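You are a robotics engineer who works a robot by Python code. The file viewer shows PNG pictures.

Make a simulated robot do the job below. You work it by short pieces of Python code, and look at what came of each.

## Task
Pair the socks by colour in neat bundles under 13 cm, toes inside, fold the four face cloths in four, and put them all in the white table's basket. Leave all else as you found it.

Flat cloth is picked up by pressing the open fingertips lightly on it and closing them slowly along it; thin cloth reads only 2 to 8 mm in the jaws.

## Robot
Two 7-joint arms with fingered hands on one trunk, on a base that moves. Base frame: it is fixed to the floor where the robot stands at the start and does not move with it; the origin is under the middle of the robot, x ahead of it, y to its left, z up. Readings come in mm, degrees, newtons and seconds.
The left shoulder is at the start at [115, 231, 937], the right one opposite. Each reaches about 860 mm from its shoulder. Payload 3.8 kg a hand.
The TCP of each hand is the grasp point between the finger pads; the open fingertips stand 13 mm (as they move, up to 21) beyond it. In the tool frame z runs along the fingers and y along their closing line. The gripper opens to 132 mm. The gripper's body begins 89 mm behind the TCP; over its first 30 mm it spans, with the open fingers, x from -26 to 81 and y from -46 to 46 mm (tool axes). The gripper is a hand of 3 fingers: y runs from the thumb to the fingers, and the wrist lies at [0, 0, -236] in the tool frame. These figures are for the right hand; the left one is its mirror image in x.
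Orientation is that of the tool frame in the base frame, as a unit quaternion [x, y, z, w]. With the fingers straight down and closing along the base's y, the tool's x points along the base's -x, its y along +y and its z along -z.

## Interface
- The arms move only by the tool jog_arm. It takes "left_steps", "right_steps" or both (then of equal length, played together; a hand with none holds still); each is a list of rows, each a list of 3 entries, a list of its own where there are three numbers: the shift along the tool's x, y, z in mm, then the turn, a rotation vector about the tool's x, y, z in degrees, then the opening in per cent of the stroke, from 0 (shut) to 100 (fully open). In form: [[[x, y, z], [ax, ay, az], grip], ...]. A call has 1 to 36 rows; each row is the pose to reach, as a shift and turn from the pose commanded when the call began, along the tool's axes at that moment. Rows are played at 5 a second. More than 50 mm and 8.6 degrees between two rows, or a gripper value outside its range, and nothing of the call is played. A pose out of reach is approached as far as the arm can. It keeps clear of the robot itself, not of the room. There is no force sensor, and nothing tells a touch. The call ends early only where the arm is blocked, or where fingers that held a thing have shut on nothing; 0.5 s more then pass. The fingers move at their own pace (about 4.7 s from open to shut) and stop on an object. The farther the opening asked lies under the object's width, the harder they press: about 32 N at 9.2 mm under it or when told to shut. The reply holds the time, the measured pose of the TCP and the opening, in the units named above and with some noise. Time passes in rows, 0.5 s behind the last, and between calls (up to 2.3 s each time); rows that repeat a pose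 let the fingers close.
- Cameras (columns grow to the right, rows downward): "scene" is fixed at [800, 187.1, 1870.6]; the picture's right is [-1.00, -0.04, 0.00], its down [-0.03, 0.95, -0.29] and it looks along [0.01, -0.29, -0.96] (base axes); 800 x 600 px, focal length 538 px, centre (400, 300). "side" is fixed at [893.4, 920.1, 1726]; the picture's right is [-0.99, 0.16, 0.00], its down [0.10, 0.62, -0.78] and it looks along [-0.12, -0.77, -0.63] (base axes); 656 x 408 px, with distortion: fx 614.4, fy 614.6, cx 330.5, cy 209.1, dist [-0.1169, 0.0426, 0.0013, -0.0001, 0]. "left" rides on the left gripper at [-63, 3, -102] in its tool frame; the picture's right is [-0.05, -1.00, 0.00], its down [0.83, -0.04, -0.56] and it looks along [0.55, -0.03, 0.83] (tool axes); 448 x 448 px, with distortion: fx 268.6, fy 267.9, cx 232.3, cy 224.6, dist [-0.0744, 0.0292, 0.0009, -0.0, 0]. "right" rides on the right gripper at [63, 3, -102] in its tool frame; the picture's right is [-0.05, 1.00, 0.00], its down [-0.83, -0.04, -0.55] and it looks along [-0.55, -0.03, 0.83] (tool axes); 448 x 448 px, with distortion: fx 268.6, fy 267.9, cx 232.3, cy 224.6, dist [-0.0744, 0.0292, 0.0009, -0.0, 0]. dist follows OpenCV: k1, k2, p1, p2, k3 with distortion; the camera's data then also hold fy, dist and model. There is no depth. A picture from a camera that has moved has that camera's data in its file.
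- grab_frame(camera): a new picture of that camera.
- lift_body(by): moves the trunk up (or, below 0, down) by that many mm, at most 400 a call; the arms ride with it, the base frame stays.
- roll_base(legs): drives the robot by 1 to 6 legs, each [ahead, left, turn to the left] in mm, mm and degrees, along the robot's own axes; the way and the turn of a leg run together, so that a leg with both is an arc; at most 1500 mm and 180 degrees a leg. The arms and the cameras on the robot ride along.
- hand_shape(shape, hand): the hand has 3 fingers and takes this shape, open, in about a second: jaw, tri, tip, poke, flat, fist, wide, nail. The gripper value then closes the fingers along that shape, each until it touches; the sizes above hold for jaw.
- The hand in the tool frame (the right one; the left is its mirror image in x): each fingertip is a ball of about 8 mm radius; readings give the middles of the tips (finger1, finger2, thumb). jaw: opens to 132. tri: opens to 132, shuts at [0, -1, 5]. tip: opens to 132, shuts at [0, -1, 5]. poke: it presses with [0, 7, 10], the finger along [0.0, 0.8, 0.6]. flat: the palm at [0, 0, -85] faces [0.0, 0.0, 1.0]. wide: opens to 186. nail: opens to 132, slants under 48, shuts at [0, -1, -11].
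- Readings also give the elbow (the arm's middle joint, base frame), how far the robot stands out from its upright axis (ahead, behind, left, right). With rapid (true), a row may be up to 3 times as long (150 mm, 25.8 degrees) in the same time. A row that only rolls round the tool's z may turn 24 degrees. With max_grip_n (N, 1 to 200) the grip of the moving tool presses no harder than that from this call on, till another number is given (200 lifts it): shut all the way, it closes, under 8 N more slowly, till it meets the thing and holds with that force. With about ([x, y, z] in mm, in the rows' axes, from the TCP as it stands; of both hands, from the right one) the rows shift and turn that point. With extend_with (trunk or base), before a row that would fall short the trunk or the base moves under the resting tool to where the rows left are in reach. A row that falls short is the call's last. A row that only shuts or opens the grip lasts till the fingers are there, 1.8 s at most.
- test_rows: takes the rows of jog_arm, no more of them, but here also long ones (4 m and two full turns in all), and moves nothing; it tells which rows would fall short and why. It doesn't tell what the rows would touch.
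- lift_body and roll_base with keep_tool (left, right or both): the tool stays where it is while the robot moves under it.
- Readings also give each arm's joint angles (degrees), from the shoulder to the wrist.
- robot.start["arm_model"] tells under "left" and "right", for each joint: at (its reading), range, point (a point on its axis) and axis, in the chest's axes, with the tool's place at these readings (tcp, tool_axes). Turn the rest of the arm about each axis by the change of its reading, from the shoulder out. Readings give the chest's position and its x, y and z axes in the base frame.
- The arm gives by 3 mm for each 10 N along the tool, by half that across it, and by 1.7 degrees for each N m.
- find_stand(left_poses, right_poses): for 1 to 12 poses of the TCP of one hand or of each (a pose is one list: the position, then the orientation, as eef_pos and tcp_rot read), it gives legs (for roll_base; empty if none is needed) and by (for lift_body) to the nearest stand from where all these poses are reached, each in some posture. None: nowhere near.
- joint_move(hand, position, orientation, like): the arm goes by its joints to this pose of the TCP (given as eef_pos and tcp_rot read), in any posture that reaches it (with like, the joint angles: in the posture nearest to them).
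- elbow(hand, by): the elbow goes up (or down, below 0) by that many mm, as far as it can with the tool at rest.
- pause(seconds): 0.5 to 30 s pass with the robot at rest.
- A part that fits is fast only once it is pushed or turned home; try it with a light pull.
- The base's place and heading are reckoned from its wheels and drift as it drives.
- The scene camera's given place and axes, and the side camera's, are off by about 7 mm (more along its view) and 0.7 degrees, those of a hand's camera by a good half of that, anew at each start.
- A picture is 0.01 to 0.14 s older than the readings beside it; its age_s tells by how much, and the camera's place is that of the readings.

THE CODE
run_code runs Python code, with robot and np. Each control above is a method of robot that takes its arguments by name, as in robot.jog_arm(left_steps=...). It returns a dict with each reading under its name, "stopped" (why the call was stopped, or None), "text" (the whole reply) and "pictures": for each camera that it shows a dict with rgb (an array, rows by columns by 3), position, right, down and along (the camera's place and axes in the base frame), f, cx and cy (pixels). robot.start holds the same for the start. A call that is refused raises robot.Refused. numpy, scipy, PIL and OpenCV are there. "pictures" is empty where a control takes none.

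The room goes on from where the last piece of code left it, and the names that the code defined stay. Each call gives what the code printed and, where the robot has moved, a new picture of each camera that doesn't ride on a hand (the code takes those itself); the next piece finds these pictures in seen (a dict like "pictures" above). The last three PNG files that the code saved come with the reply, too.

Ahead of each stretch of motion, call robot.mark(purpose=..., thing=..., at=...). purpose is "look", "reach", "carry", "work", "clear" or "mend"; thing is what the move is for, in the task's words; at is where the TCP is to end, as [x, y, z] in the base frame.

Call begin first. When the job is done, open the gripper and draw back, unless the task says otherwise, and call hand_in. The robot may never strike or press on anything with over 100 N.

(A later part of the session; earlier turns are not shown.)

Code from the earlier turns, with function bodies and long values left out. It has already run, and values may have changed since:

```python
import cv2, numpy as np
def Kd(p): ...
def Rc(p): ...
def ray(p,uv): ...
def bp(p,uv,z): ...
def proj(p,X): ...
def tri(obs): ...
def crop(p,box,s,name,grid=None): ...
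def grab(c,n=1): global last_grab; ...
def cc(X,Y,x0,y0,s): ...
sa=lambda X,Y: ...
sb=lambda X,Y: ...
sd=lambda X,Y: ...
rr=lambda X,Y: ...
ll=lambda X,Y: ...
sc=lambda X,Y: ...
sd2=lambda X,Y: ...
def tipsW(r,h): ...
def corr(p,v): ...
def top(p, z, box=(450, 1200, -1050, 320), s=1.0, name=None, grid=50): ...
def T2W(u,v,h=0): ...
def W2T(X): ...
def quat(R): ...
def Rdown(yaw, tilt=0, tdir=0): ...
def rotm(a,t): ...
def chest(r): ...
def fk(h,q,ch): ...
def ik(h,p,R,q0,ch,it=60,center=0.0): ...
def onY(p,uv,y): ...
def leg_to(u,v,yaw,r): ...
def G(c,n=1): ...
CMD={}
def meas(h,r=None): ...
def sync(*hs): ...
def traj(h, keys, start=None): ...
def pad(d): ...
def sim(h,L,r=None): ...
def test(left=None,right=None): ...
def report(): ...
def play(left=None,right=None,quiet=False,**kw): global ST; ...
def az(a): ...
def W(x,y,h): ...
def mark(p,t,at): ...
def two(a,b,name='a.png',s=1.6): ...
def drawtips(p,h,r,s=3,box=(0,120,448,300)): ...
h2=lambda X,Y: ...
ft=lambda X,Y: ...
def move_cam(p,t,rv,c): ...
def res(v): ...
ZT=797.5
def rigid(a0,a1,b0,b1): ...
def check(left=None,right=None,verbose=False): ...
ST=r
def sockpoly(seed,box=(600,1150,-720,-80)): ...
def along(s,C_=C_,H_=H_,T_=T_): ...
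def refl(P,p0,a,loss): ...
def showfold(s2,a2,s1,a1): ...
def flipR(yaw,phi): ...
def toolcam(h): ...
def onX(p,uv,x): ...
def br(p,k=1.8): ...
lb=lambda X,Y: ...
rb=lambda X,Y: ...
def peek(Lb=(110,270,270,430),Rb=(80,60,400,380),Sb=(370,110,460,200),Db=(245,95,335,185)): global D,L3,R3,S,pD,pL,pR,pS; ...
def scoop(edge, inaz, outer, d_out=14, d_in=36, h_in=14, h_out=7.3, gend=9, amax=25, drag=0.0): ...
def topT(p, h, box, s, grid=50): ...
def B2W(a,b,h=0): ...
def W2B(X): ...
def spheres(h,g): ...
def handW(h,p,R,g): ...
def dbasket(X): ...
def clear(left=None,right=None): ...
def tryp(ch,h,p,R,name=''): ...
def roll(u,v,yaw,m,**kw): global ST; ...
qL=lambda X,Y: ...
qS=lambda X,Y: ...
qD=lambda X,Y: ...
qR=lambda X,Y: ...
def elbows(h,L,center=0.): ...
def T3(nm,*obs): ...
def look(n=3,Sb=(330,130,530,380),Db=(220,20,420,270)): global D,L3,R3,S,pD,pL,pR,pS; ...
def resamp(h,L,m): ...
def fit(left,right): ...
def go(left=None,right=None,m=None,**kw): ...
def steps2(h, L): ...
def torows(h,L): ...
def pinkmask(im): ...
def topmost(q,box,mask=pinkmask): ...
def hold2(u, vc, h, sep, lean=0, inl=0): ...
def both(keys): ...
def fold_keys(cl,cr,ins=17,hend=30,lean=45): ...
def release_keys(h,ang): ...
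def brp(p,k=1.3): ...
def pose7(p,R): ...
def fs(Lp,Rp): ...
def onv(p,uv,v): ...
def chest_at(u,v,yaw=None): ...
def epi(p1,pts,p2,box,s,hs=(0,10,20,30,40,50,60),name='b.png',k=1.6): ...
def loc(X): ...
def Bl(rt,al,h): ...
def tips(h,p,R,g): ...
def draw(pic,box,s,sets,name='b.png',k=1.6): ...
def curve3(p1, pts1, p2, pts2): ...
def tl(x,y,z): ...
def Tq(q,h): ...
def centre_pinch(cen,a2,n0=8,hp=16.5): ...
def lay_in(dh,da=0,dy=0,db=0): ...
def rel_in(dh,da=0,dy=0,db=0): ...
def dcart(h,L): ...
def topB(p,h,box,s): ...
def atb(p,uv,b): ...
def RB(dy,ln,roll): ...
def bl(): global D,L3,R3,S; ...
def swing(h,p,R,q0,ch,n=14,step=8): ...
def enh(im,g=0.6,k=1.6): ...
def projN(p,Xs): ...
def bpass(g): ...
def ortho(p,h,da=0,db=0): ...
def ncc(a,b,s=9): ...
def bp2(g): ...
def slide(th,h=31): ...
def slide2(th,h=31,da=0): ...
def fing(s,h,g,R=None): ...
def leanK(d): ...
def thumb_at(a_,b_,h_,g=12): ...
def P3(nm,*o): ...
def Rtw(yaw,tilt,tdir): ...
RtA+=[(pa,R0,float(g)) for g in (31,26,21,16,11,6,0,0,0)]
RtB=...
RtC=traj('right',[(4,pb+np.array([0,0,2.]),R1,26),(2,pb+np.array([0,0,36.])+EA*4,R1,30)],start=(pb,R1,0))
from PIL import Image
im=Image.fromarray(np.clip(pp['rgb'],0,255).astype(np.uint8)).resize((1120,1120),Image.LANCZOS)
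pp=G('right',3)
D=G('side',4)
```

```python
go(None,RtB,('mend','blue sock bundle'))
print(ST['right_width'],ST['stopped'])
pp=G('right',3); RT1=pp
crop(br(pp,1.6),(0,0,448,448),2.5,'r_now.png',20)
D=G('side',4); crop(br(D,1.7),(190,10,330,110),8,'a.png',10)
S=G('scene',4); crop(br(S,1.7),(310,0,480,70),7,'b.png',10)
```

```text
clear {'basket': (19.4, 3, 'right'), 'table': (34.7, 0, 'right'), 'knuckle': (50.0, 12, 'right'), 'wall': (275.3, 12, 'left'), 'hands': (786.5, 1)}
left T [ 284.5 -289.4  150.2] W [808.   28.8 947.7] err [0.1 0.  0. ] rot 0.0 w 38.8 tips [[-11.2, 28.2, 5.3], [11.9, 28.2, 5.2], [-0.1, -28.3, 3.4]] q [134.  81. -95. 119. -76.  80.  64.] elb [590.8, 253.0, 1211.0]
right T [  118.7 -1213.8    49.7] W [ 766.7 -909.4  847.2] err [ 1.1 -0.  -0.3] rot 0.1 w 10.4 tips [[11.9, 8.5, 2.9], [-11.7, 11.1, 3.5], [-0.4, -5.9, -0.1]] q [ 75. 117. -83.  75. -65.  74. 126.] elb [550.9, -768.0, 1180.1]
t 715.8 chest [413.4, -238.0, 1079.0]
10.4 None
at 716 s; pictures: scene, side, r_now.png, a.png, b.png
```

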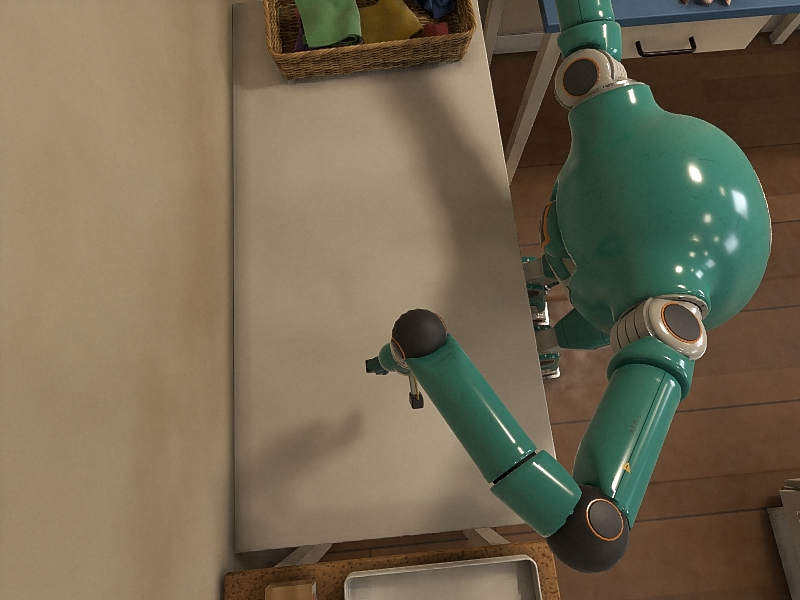

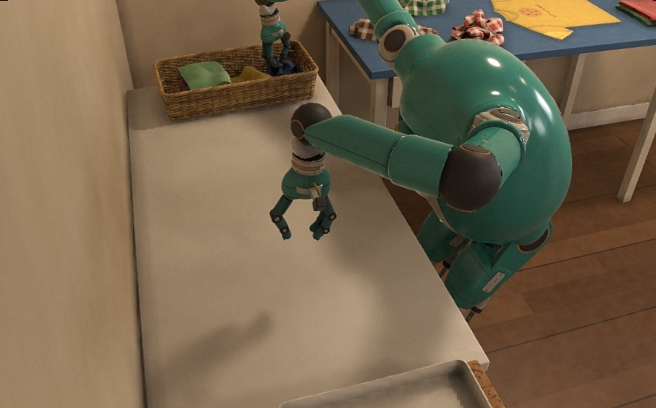

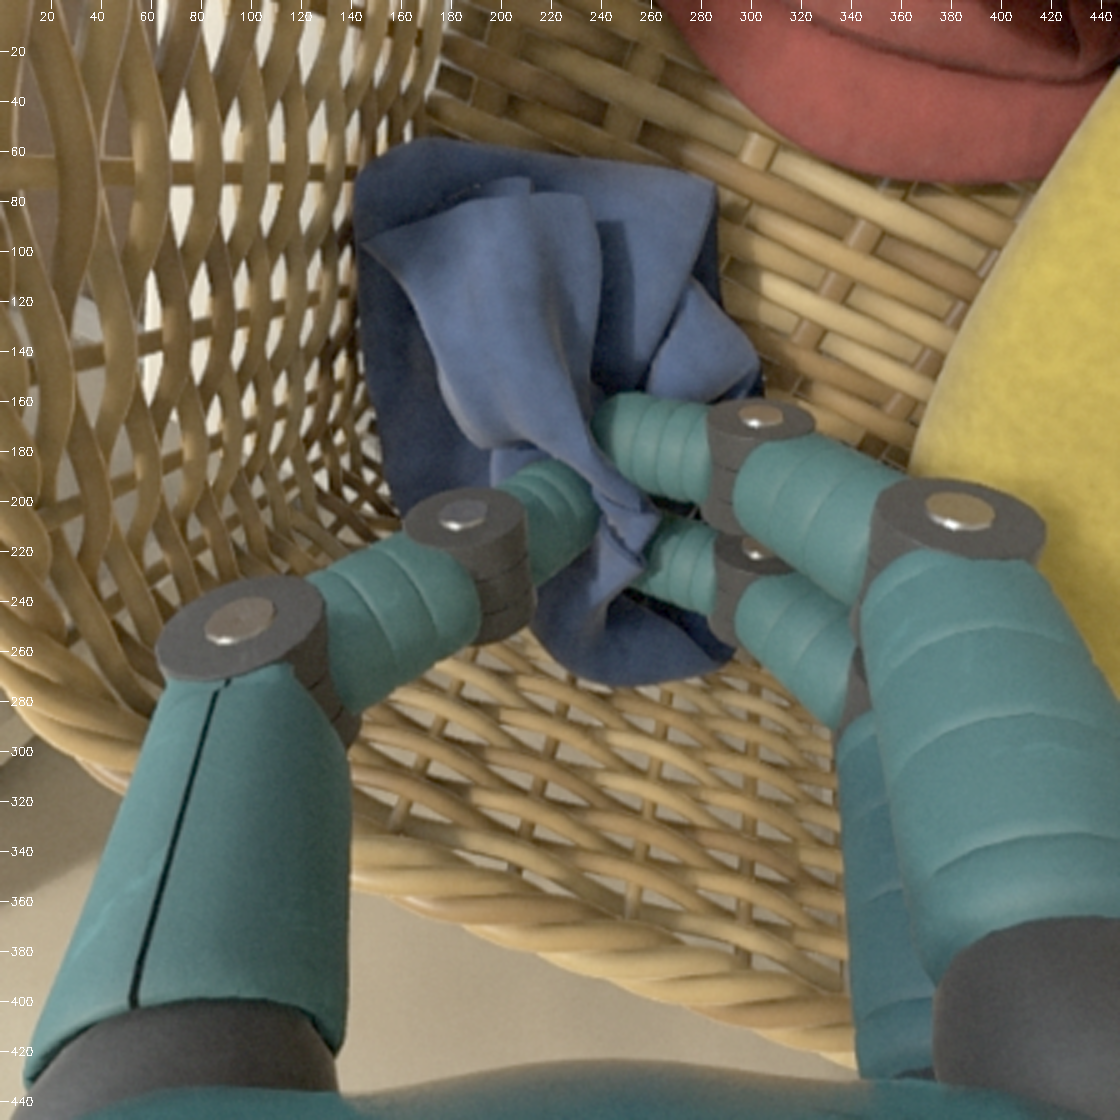

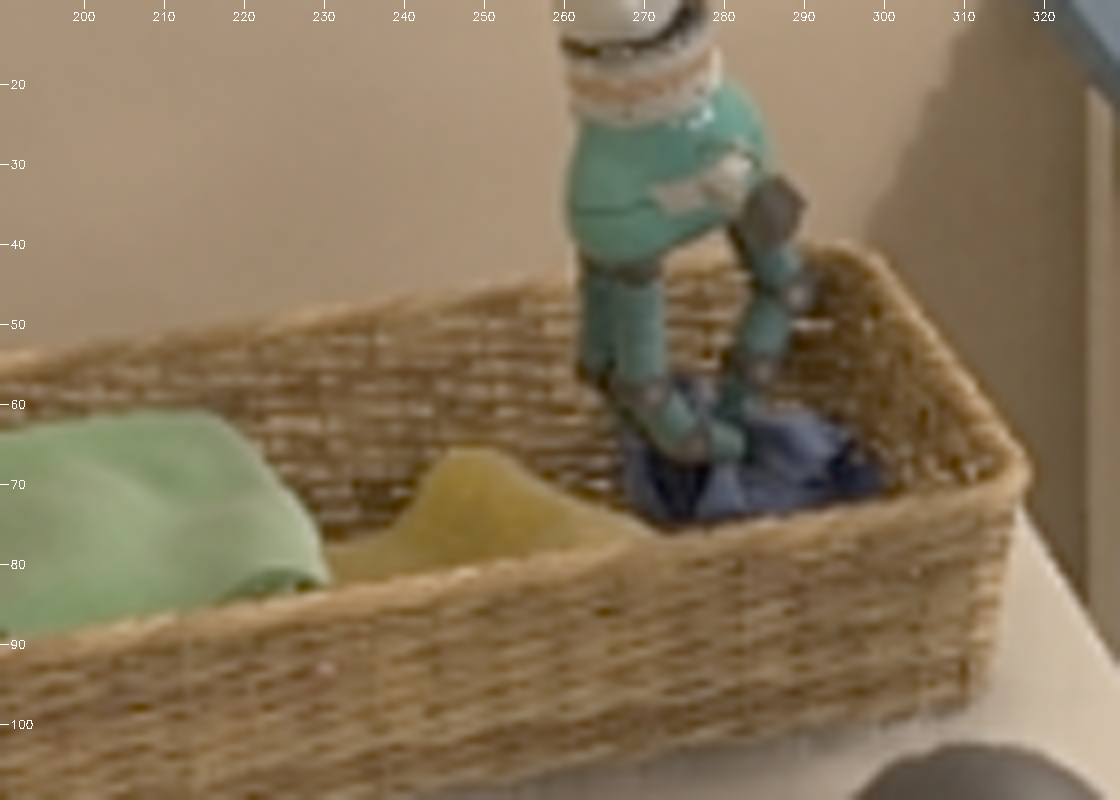

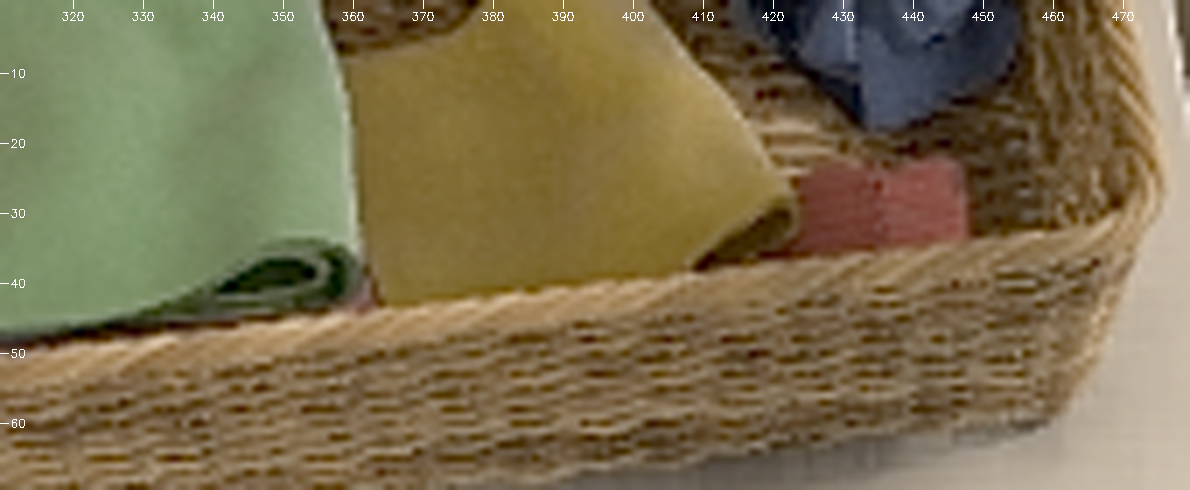

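```python
for nm,uv in (('back-left',(146,66)),('left',(160,56)),('front-left',(286,74)),('front',(305,152)),('near',(160,200)),('loop front',(293,260)),('loop mid',(250,273)),('loop back',(214,250)),('flap',(144,96)),('flap2',(234,78))):
    print(nm,[W2B(bp(RT1,uv,ZT+h)).round().tolist() for h in (12,25,40,55)])
print([W2B(x).round() for x in tips('right',*CMD['right'],10)])
```

```text
back-left [[-227.0, -30.0, 12.0], [-221.0, -27.0, 25.0], [-215.0, -24.0, 40.0], [-208.0, -21.0, 55.0]]
left [[-221.0, -23.0, 12.0], [-216.0, -21.0, 25.0], [-210.0, -18.0, 40.0], [-204.0, -16.0, 55.0]]
front-left [[-162.0, -7.0, 12.0], [-162.0, -6.0, 25.0], [-163.0, -6.0, 40.0], [-163.0, -5.0, 55.0]]
front [[-136.0, -36.0, 12.0], [-139.0, -32.0, 25.0], [-142.0, -29.0, 40.0], [-145.0, -25.0, 55.0]]
near [[-202.0, -101.0, 12.0], [-199.0, -92.0, 25.0], [-195.0, -81.0, 40.0], [-191.0, -71.0, 55.0]]
loop front [[-106.0, -103.0, 12.0], [-111.0, -94.0, 25.0], [-118.0, -83.0, 40.0], [-124.0, -72.0, 55.0]]
loop mid [[-126.0, -129.0, 12.0], [-130.0, -117.0, 25.0], [-134.0, -103.0, 40.0], [-138.0, -90.0, 55.0]]
loop back [[-157.0, -122.0, 12.0], [-157.0, -111.0, 25.0], [-158.0, -98.0, 40.0], [-159.0, -85.0, 55.0]]
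flap [[-225.0, -44.0, 12.0], [-219.0, -40.0, 25.0], [-213.0, -35.0, 40.0], [-207.0, -31.0, 55.0]]
flap2 [[-184.0, -18.0, 12.0], [-182.0, -16.0, 25.0], [-180.0, -14.0, 40.0], [-178.0, -13.0, 55.0]]
[array([-154.,  -42.,   43.]), array([-144.,  -64.,   42.]), array([-173.,  -64.,   48.])]
at 716 s; pictures: none, as the robot has not moved
```

```python
p0,R0_=CMD['right']
Rup=traj('right',[(3,p0+np.array([0,0,1.]),R0_,22),(3,B2W([-158,-57,84]),R0_,30),(7,B2W([-150,-38,205]),Rtw(-55,0,0),62)])
print(clear(None,Rup),check(None,Rup))
print([(W2B(p).round().tolist(),round(g)) for p,R,g in Rup])
```

```text
Traceback (most recent call last):
  File "code326", line 2, in <module>
    Rup=traj('right',[(3,p0+np.array([0,0,1.]),R0_,22),(3,B2W([-158,-57,84]),R0_,30),(7,B2W([-150,-38,205]),Rtw(-55,0,0),62)])
                                                          ~~~^^^^^^^^^^^^^^^
TypeError: B2W() missing 1 required positional argument: 'b'
at 716 s; pictures: none, as the robot has not moved
```

```python
Rup=traj('right',[(3,p0+np.array([0,0,1.]),R0_,22),(3,B2W(-158,-57,84),R0_,30),(7,B2W(-150,-38,205),Rtw(-55,0,0),62)])
print(clear(None,Rup),check(None,Rup))
print([(W2B(p).round().tolist(),round(g)) for p,R,g in Rup])
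```

```text
{'basket': (19.6, 2, 'right'), 'table': (34.5, 2, 'right'), 'knuckle': (49.8, 1, 'right'), 'wall': (275.3, 12, 'left'), 'hands': (792.1, 11)} True
[([-160.0, -58.0, 50.0], 7), ([-160.0, -58.0, 50.0], 15), ([-160.0, -58.0, 51.0], 22), ([-160.0, -58.0, 57.0], 25), ([-159.0, -58.0, 70.0], 27), ([-158.0, -57.0, 84.0], 30), ([-157.0, -56.0, 100.0], 35), ([-156.0, -53.0, 120.0], 39), ([-154.0, -49.0, 141.0], 44), ([-153.0, -46.0, 163.0], 48), ([-152.0, -42.0, 182.0], 53), ([-151.0, -39.0, 197.0], 57), ([-150.0, -38.0, 205.0], 62)]
at 716 s; pictures: scene, side
```

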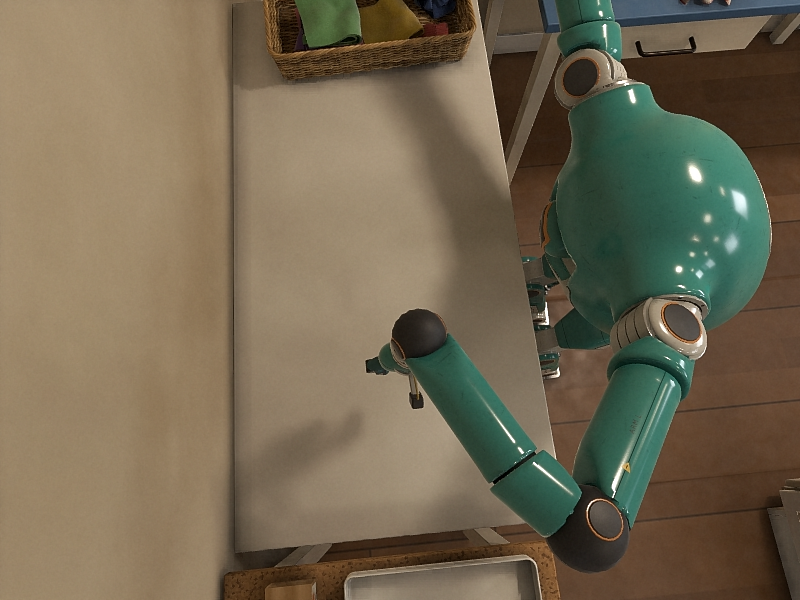

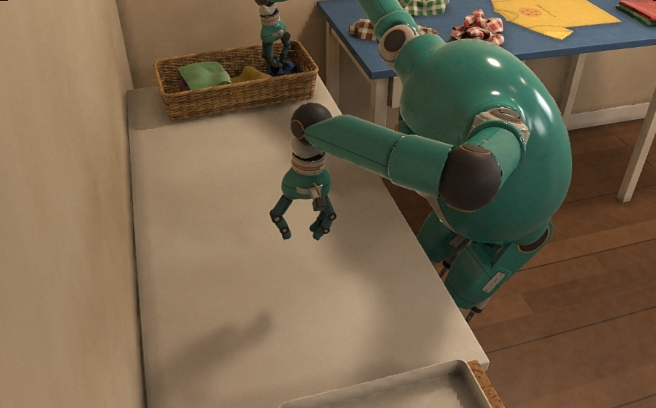

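```python
Rup=traj('right',[(4,p0+np.array([0,0,1.]),R0_,26),(3,B2W(-158,-57,84),R0_,32),(7,B2W(-150,-38,205),Rtw(-55,0,0),62)],start=(p0,R0_,8.))
go(None,Rup,('clear','blue sock bundle'))
RT2=G('right',6)
crop(br(RT2,1.4),(0,0,448,448),2.5,'r_now.png',20)
D=G('side',6); crop(br(D,1.7),(190,25,330,110),8,'a.png',10)
S=G('scene',6); crop(br(S,1.7),(310,0,480,70),7,'b.png',10)
```

```text
clear {'basket': (18.6, 3, 'right'), 'table': (34.1, 2, 'right'), 'knuckle': (49.4, 2, 'right'), 'wall': (275.3, 13, 'left'), 'hands': (792.1, 12)}
left T [ 284.5 -289.4  150.2] W [808.   28.8 947.7] err [0.1 0.  0. ] rot 0.0 w 38.8 tips [[-11.2, 28.2, 5.3], [11.9, 28.2, 5.2], [-0.1, -28.3, 3.4]] q [134.  81. -95. 119. -76.  80.  64.] elb [590.8, 253.0, 1211.0]
right T [  127.3 -1192.9   204.5] W [ 772.5 -887.5 1002. ] err [ 0.6  0.5 -0.5] rot 0.3 w 61.2 tips [[12.2, 39.3, 6.1], [-12.3, 38.5, 6.3], [0.2, -39.6, 3.7]] q [ 90. 127. -71.  74. -67.  94. 116.] elb [502.0, -764.0, 1204.9]
t 719.5 chest [413.1, -237.8, 1078.5]
at 720 s; pictures: scene, side, r_now.png, a.png, b.png
```

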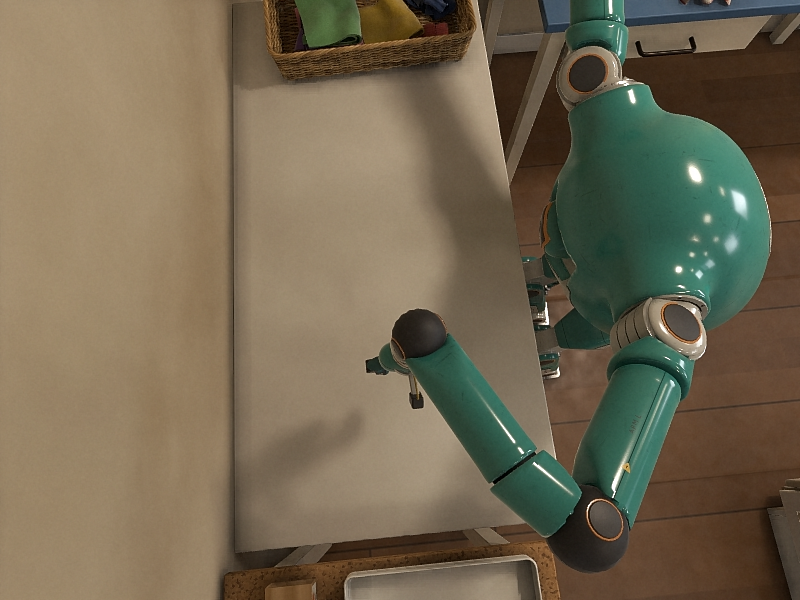

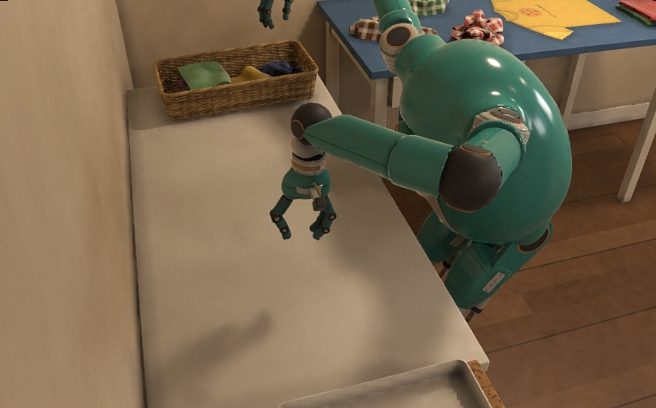

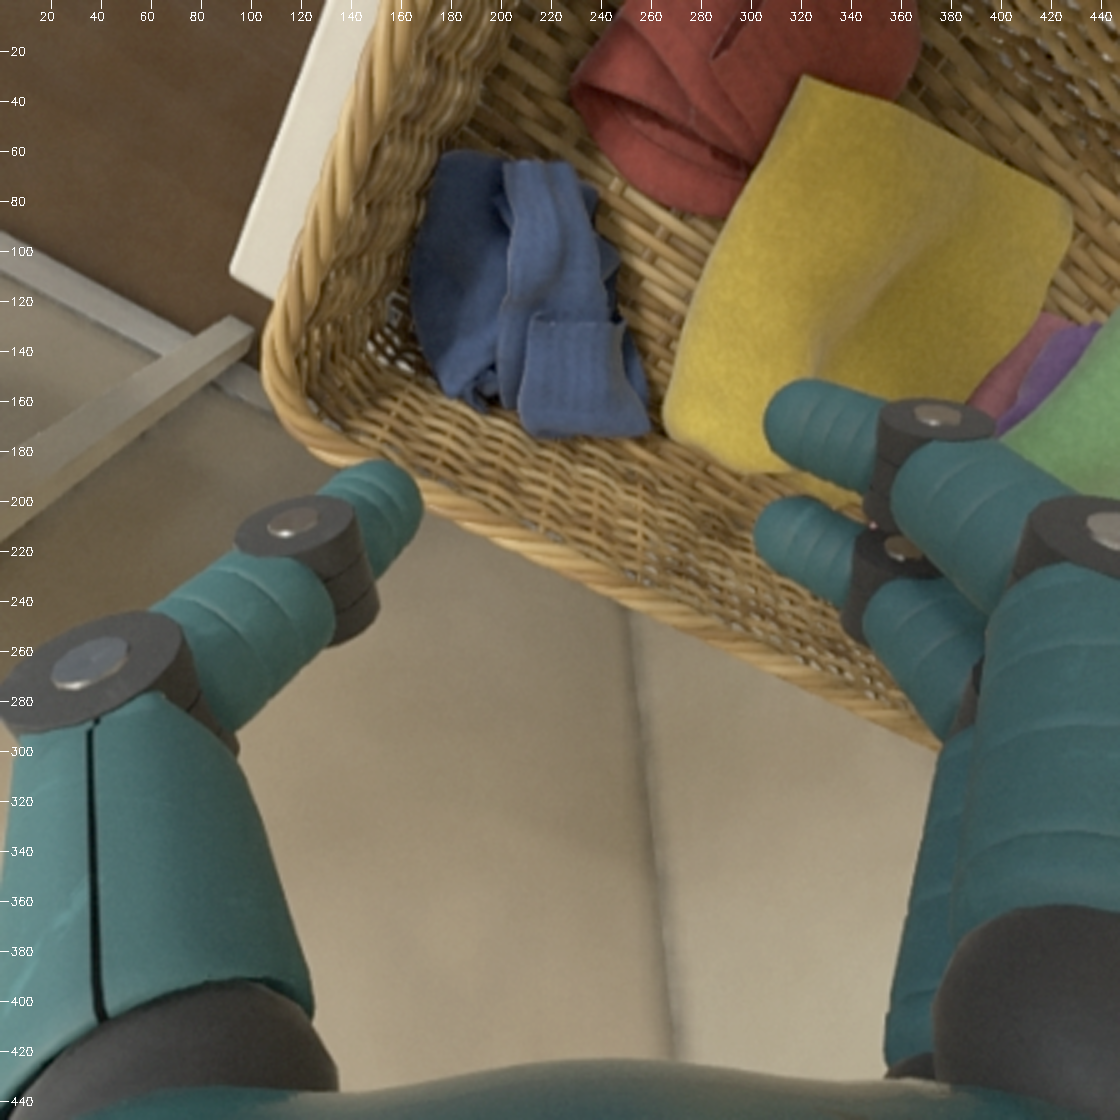

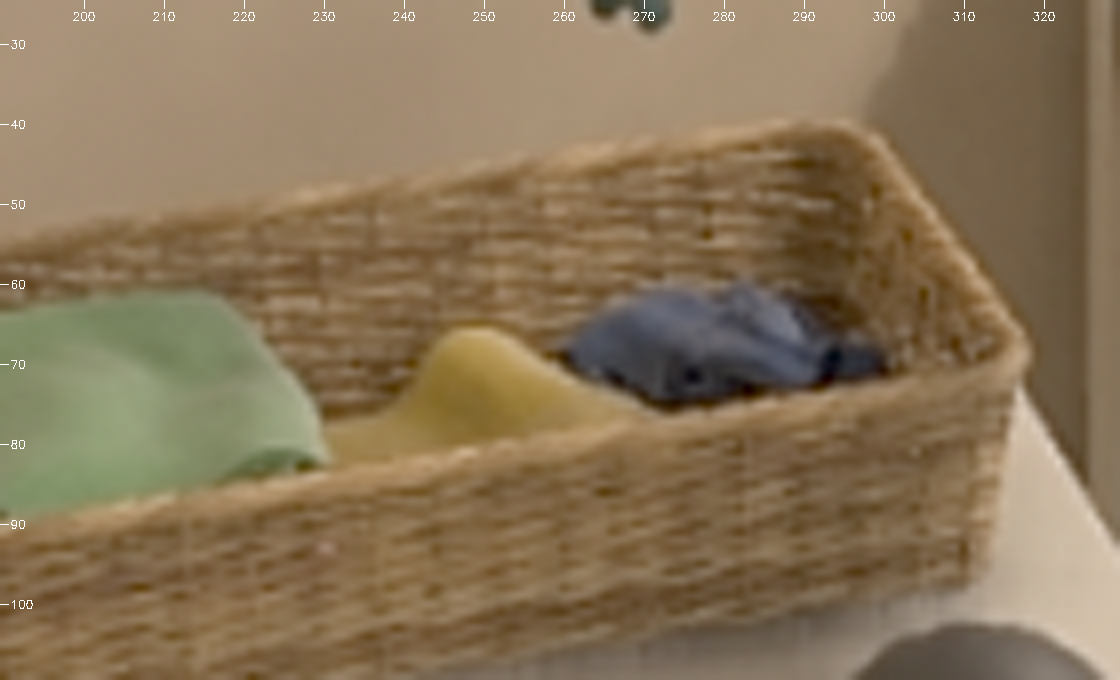

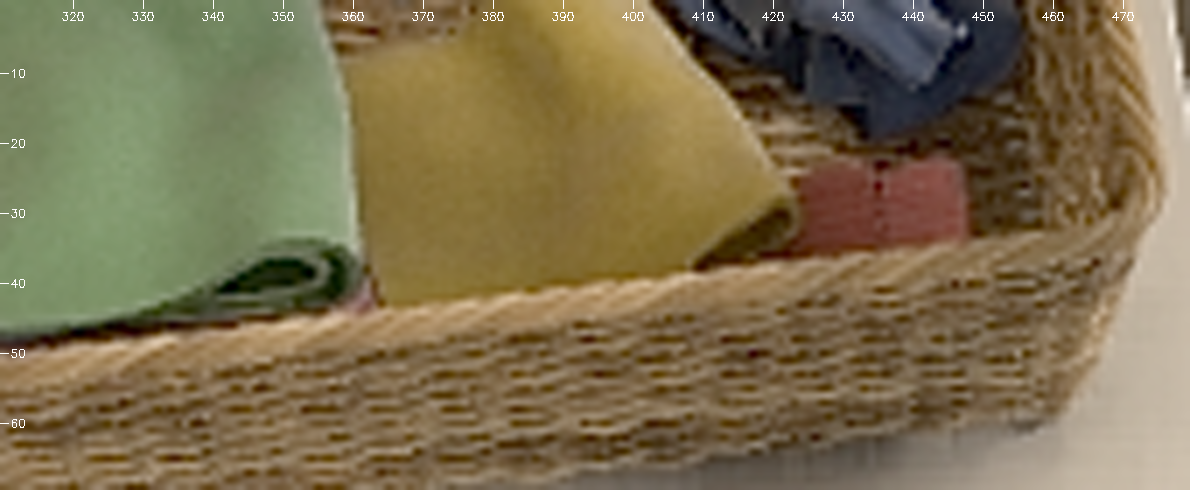

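```python
crop(enh(RT2['rgb'].astype(float),0.65,1.7),(150,45,280,190),8,'c.png',10)
for nm,uv in (('back-left',(178,61)),('left',(190,59)),('front-left',(238,75)),('front',(246,100)),('near',(164,110)),('near2',(178,158)),('tip',(194,164)),('loop front',(259,173)),('loop back',(211,173)),('flap',(202,63)),('flap2',(226,64))):
    print(nm,[W2B(bp(RT2,uv,ZT+h)).round().tolist() for h in (12,25,40,55)])
P3('loop front',(RT2,(259,173)),(D,(259.5,68.5)))
P3('back-left',(RT2,(178,61)),(D,(300.5,70)))
P3('back-left S',(RT2,(178,61)),(S,(454,6)))
P3('front-left S',(RT2,(238,75)),(S,(433.5,19.5)))
```

```text
back-left [[-220.0, -26.0, 12.0], [-219.0, -24.0, 25.0], [-217.0, -22.0, 40.0], [-215.0, -20.0, 55.0]]
left [[-211.0, -18.0, 12.0], [-210.0, -17.0, 25.0], [-209.0, -15.0, 40.0], [-207.0, -14.0, 55.0]]
front-left [[-165.0, -6.0, 12.0], [-166.0, -5.0, 25.0], [-166.0, -4.0, 40.0], [-167.0, -3.0, 55.0]]
front [[-145.0, -21.0, 12.0], [-147.0, -20.0, 25.0], [-149.0, -18.0, 40.0], [-151.0, -16.0, 55.0]]
near [[-213.0, -74.0, 12.0], [-212.0, -71.0, 25.0], [-210.0, -66.0, 40.0], [-209.0, -62.0, 55.0]]
near2 [[-177.0, -114.0, 12.0], [-177.0, -109.0, 25.0], [-178.0, -103.0, 40.0], [-178.0, -96.0, 55.0]]
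tip [[-158.0, -111.0, 12.0], [-159.0, -106.0, 25.0], [-160.0, -100.0, 40.0], [-162.0, -94.0, 55.0]]
loop front [[-87.0, -81.0, 12.0], [-92.0, -77.0, 25.0], [-96.0, -72.0, 40.0], [-101.0, -67.0, 55.0]]
loop back [[-136.0, -111.0, 12.0], [-138.0, -105.0, 25.0], [-140.0, -99.0, 40.0], [-143.0, -93.0, 55.0]]
flap [[-200.0, -15.0, 12.0], [-199.0, -14.0, 25.0], [-198.0, -13.0, 40.0], [-197.0, -11.0, 55.0]]
flap2 [[-180.0, -4.0, 12.0], [-180.0, -3.0, 25.0], [-180.0, -2.0, 40.0], [-180.0, -2.0, 55.0]]
loop front [-95. -73.  36.] [0.5, 0.5]
back-left [-218.  -23.   35.] [0.1, 0.1]
back-left S [-215.  -24.   33.] [2.6, 2.6]
front-left S [-163.   -6.   15.] [2.4, 2.4]
at 720 s; pictures: c.png
```

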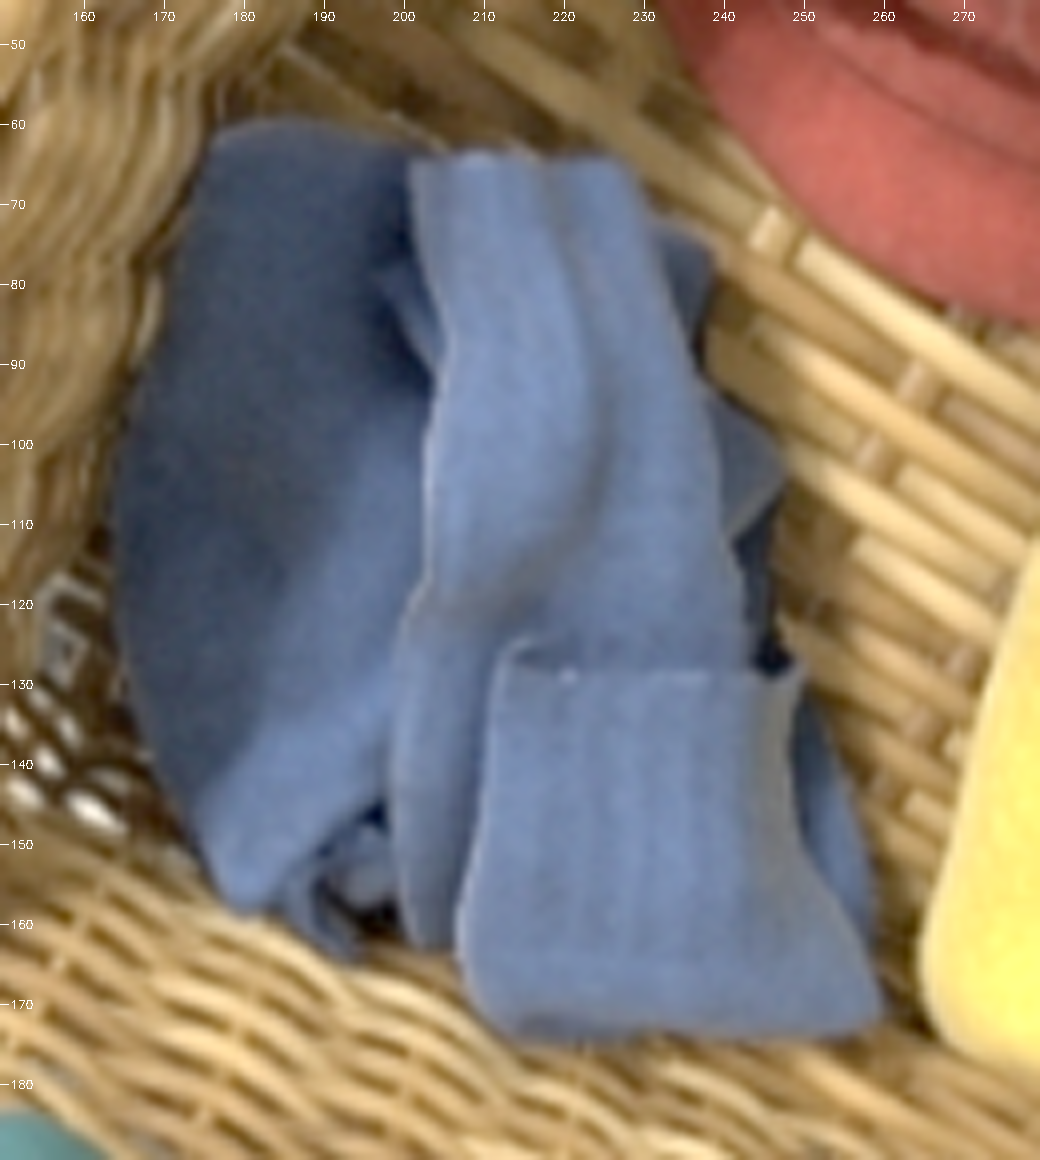

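```python
D=G('side',16); S=G('scene',12)
def epi(pic,box,s,name,pts,src,hs=(30,40,50,60,70)):
    im=enh(pic['rgb'].astype(float),0.6,2.2)
    c=crop(im,box,s,name,5)
    cols=[(255,0,0),(0,255,0),(255,255,0),(0,255,255),(255,0,255),(255,128,0),(255,255,255)]
    for k,uv in enumerate(pts):
        for h in hs:
            q=np.array(proj(pic,bp(src,uv,ZT+h))).ravel()
            X=(int((q[0]-box[0]+.5)*s),int((q[1]-box[1]+.5)*s))
            cv2.circle(c,X,3,cols[k%7],-1); cv2.putText(c,str(h),(X[0]+4,X[1]+4),0,.35,cols[k%7],1)
    Image.fromarray(c).save(name)
pts=[(212,129),(249,129),(211,173),(259,173),(202,64),(226,64),(212,118)]
epi(D,(252,48,308,82),20,'a.png',pts,RT2)
crop(enh(D['rgb'].astype(float),0.6,2.2),(252,48,308,82),20,'b.png',5)
epi(S,(400,0,462,26),18,'c.png',pts,RT2)
for uv in pts: print(uv,[W2B(bp(RT2,uv,ZT+h)).round().tolist() for h in (45,55)])
```

```text
(212, 129) [[-163.0, -57.0, 45.0], [-163.0, -54.0, 55.0]]
(249, 129) [[-132.0, -38.0, 45.0], [-134.0, -36.0, 55.0]]
(211, 173) [[-141.0, -97.0, 45.0], [-143.0, -93.0, 55.0]]
(259, 173) [[-98.0, -71.0, 45.0], [-101.0, -67.0, 55.0]]
(202, 64) [[-198.0, -13.0, 45.0], [-197.0, -12.0, 55.0]]
(226, 64) [[-180.0, -2.0, 45.0], [-180.0, -2.0, 55.0]]
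(212, 118) [[-168.0, -48.0, 45.0], [-168.0, -46.0, 55.0]]
at 720 s; pictures: a.png, b.png, c.png
```

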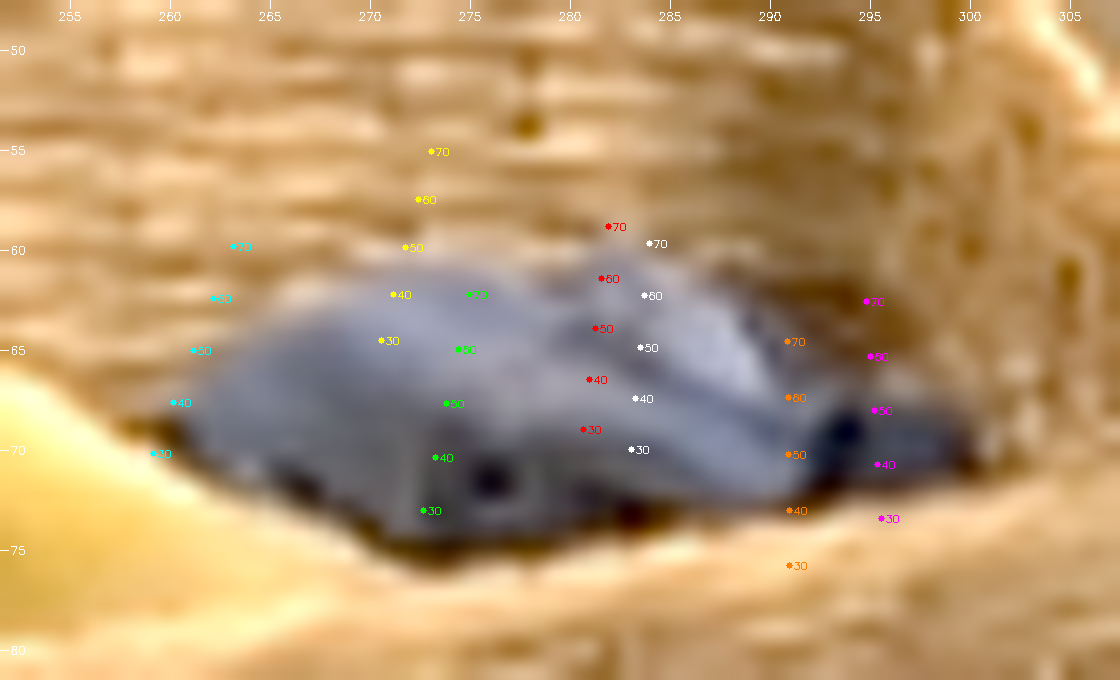

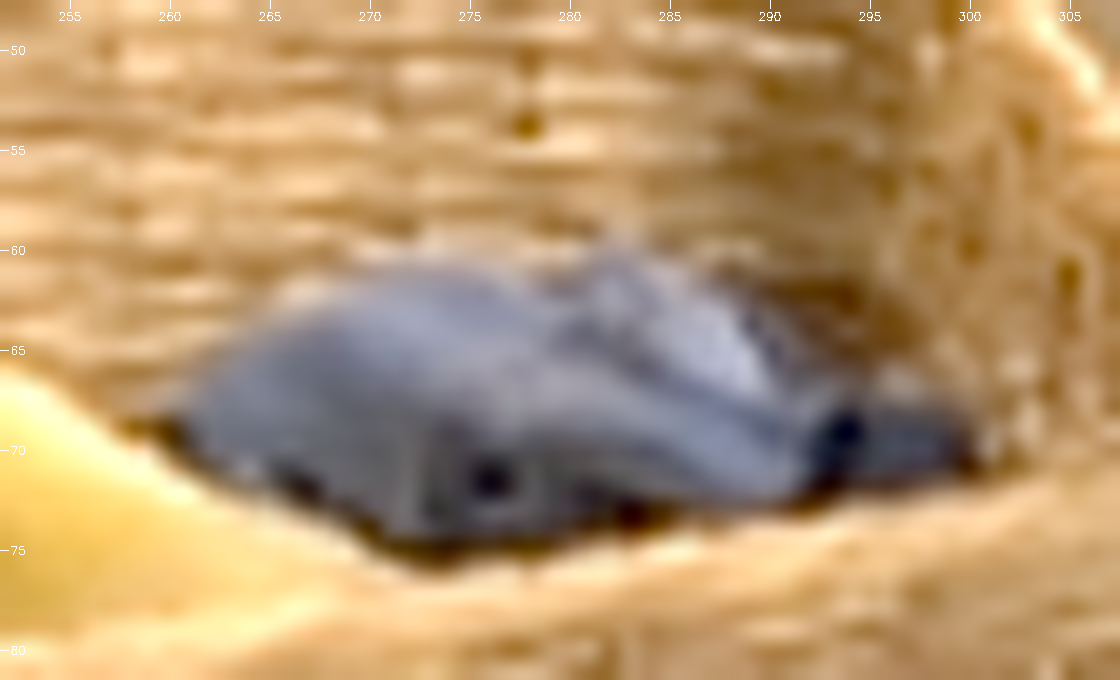

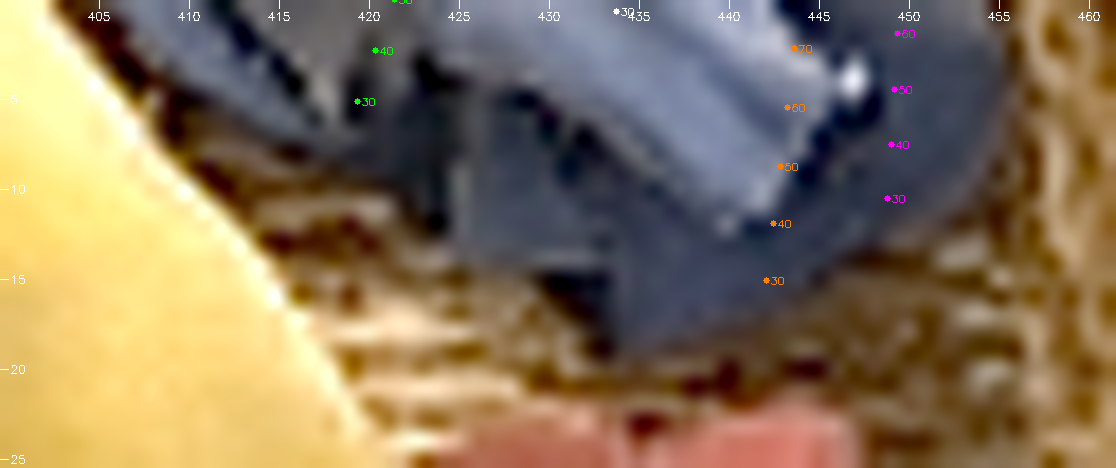

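```python
g_=globals()
pics=[k for k,v in g_.items() if isinstance(v,dict) and 'rgb' in v and 'position' in v]
print(pics[-45:])
trs=[k for k,v in g_.items() if isinstance(v,list) and len(v)>1 and isinstance(v[0],tuple) and len(v[0])==3 and isinstance(v[0][1],np.ndarray) and v[0][1].shape==(3,3)]
for k in trs[-22:]:
    t=g_[k]; lo=min(t,key=lambda r:r[0][2])
    print(k,len(t),W2B(t[0][0]).round(),round(t[0][2]),'->',W2B(t[-1][0]).round(),round(t[-1][2]),'low',W2B(lo[0]).round(),round(lo[2]))
```

```text
['L3', 'R3', 'D0', 'Rb1', 'Lg', 'R4', 'Lold', 'La', 'Rold', 'Lp1', 'Lp2', 'Rp2', 'Rb2', 'Ly', 'Ly2', 'RY0', 'LY0', 'SY0', 'DY0', 'RY1', 'RY2', 'RY3', 'RF0', 'RF1', 'RF2', 'RF3', 'RF4', 'RF5', 'RF6', 'RF7', 'RF8', 'RF9', 'RF10', 'RF11', 'RF12', 'RF13', 'RF14', 'RF15', 'RF16', 'RF17', 'RF18', 'RF19', 'RF20', 'RT1', 'RT2']
Lt 17 [108. 741.  25.] 0 -> [ 46. 858. 150.] 40 low [108. 741.  25.] 0
Rt 12 [-187.  -47.   61.] 5 -> [-160.  -50.  215.] 60 low [-187.  -47.   61.] 5
T_ 16 [-131.   44.  129.] 46 -> [-114.   44.  140.] 100 low [-122.   44.   26.] 46
SC 13 [-38. 681.  17.] 43 -> [-39. 664.  17.] 0 low [-39. 664.  17.] 9
Rt2 21 [-55. 472.  53.] 58 -> [-48. 592.  58.] 0 low [-56. 497.  31.] 58
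SC2 11 [-191.  472.   16.] 34 -> [-181.  478.   16.] 0 low [-181.  478.   16.] 8
t 11 [-191.  472.   16.] 34 -> [-181.  478.   16.] 0 low [-181.  478.   16.] 8
rows 10 [264. 898.  17.] 26 -> [256. 893.  17.] 0 low [264. 898.  17.] 26
RtA 18 [-151.  -25.  193.] 65 -> [-168.  -50.   44.] 0 low [-168.  -50.   44.] 31
RtB 13 [-166.  -49.   51.] 0 -> [-160.  -58.   50.] 0 low [-160.  -58.   50.] 0
RtC 6 [-160.  -58.   50.] 6 -> [-156.  -58.   86.] 30 low [-160.  -58.   50.] 6
Rup 14 [-160.  -58.   50.] 12 -> [-150.  -38.  205.] 62 low [-160.  -58.   50.] 12
at 720 s; pictures: none, as the robot has not moved
```

```python
def sheet(names,fn):
    ims=[]
    for n in names:
        p=g_[n]; im=np.ascontiguousarray(br(p,1.5)); im=cv2.resize(im,(500,500))
        cv2.putText(im,n+' '+str(W2B(p['position']).round().astype(int).tolist()),(5,490),0,.6,(255,255,255),2); ims.append(im)
    while len(ims)%3: ims.append(np.zeros_like(ims[0]))
    Image.fromarray(np.vstack([np.hstack(ims[i:i+3]) for i in range(0,len(ims),3)])).save(fn)
sheet(['RF%d'%i for i in range(3,9)],'a.png')
sheet(['RF%d'%i for i in range(9,15)],'b.png')
sheet(['RF%d'%i for i in range(15,21)],'c.png')
```

```text
at 720 s; pictures: a.png, b.png, c.png
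```

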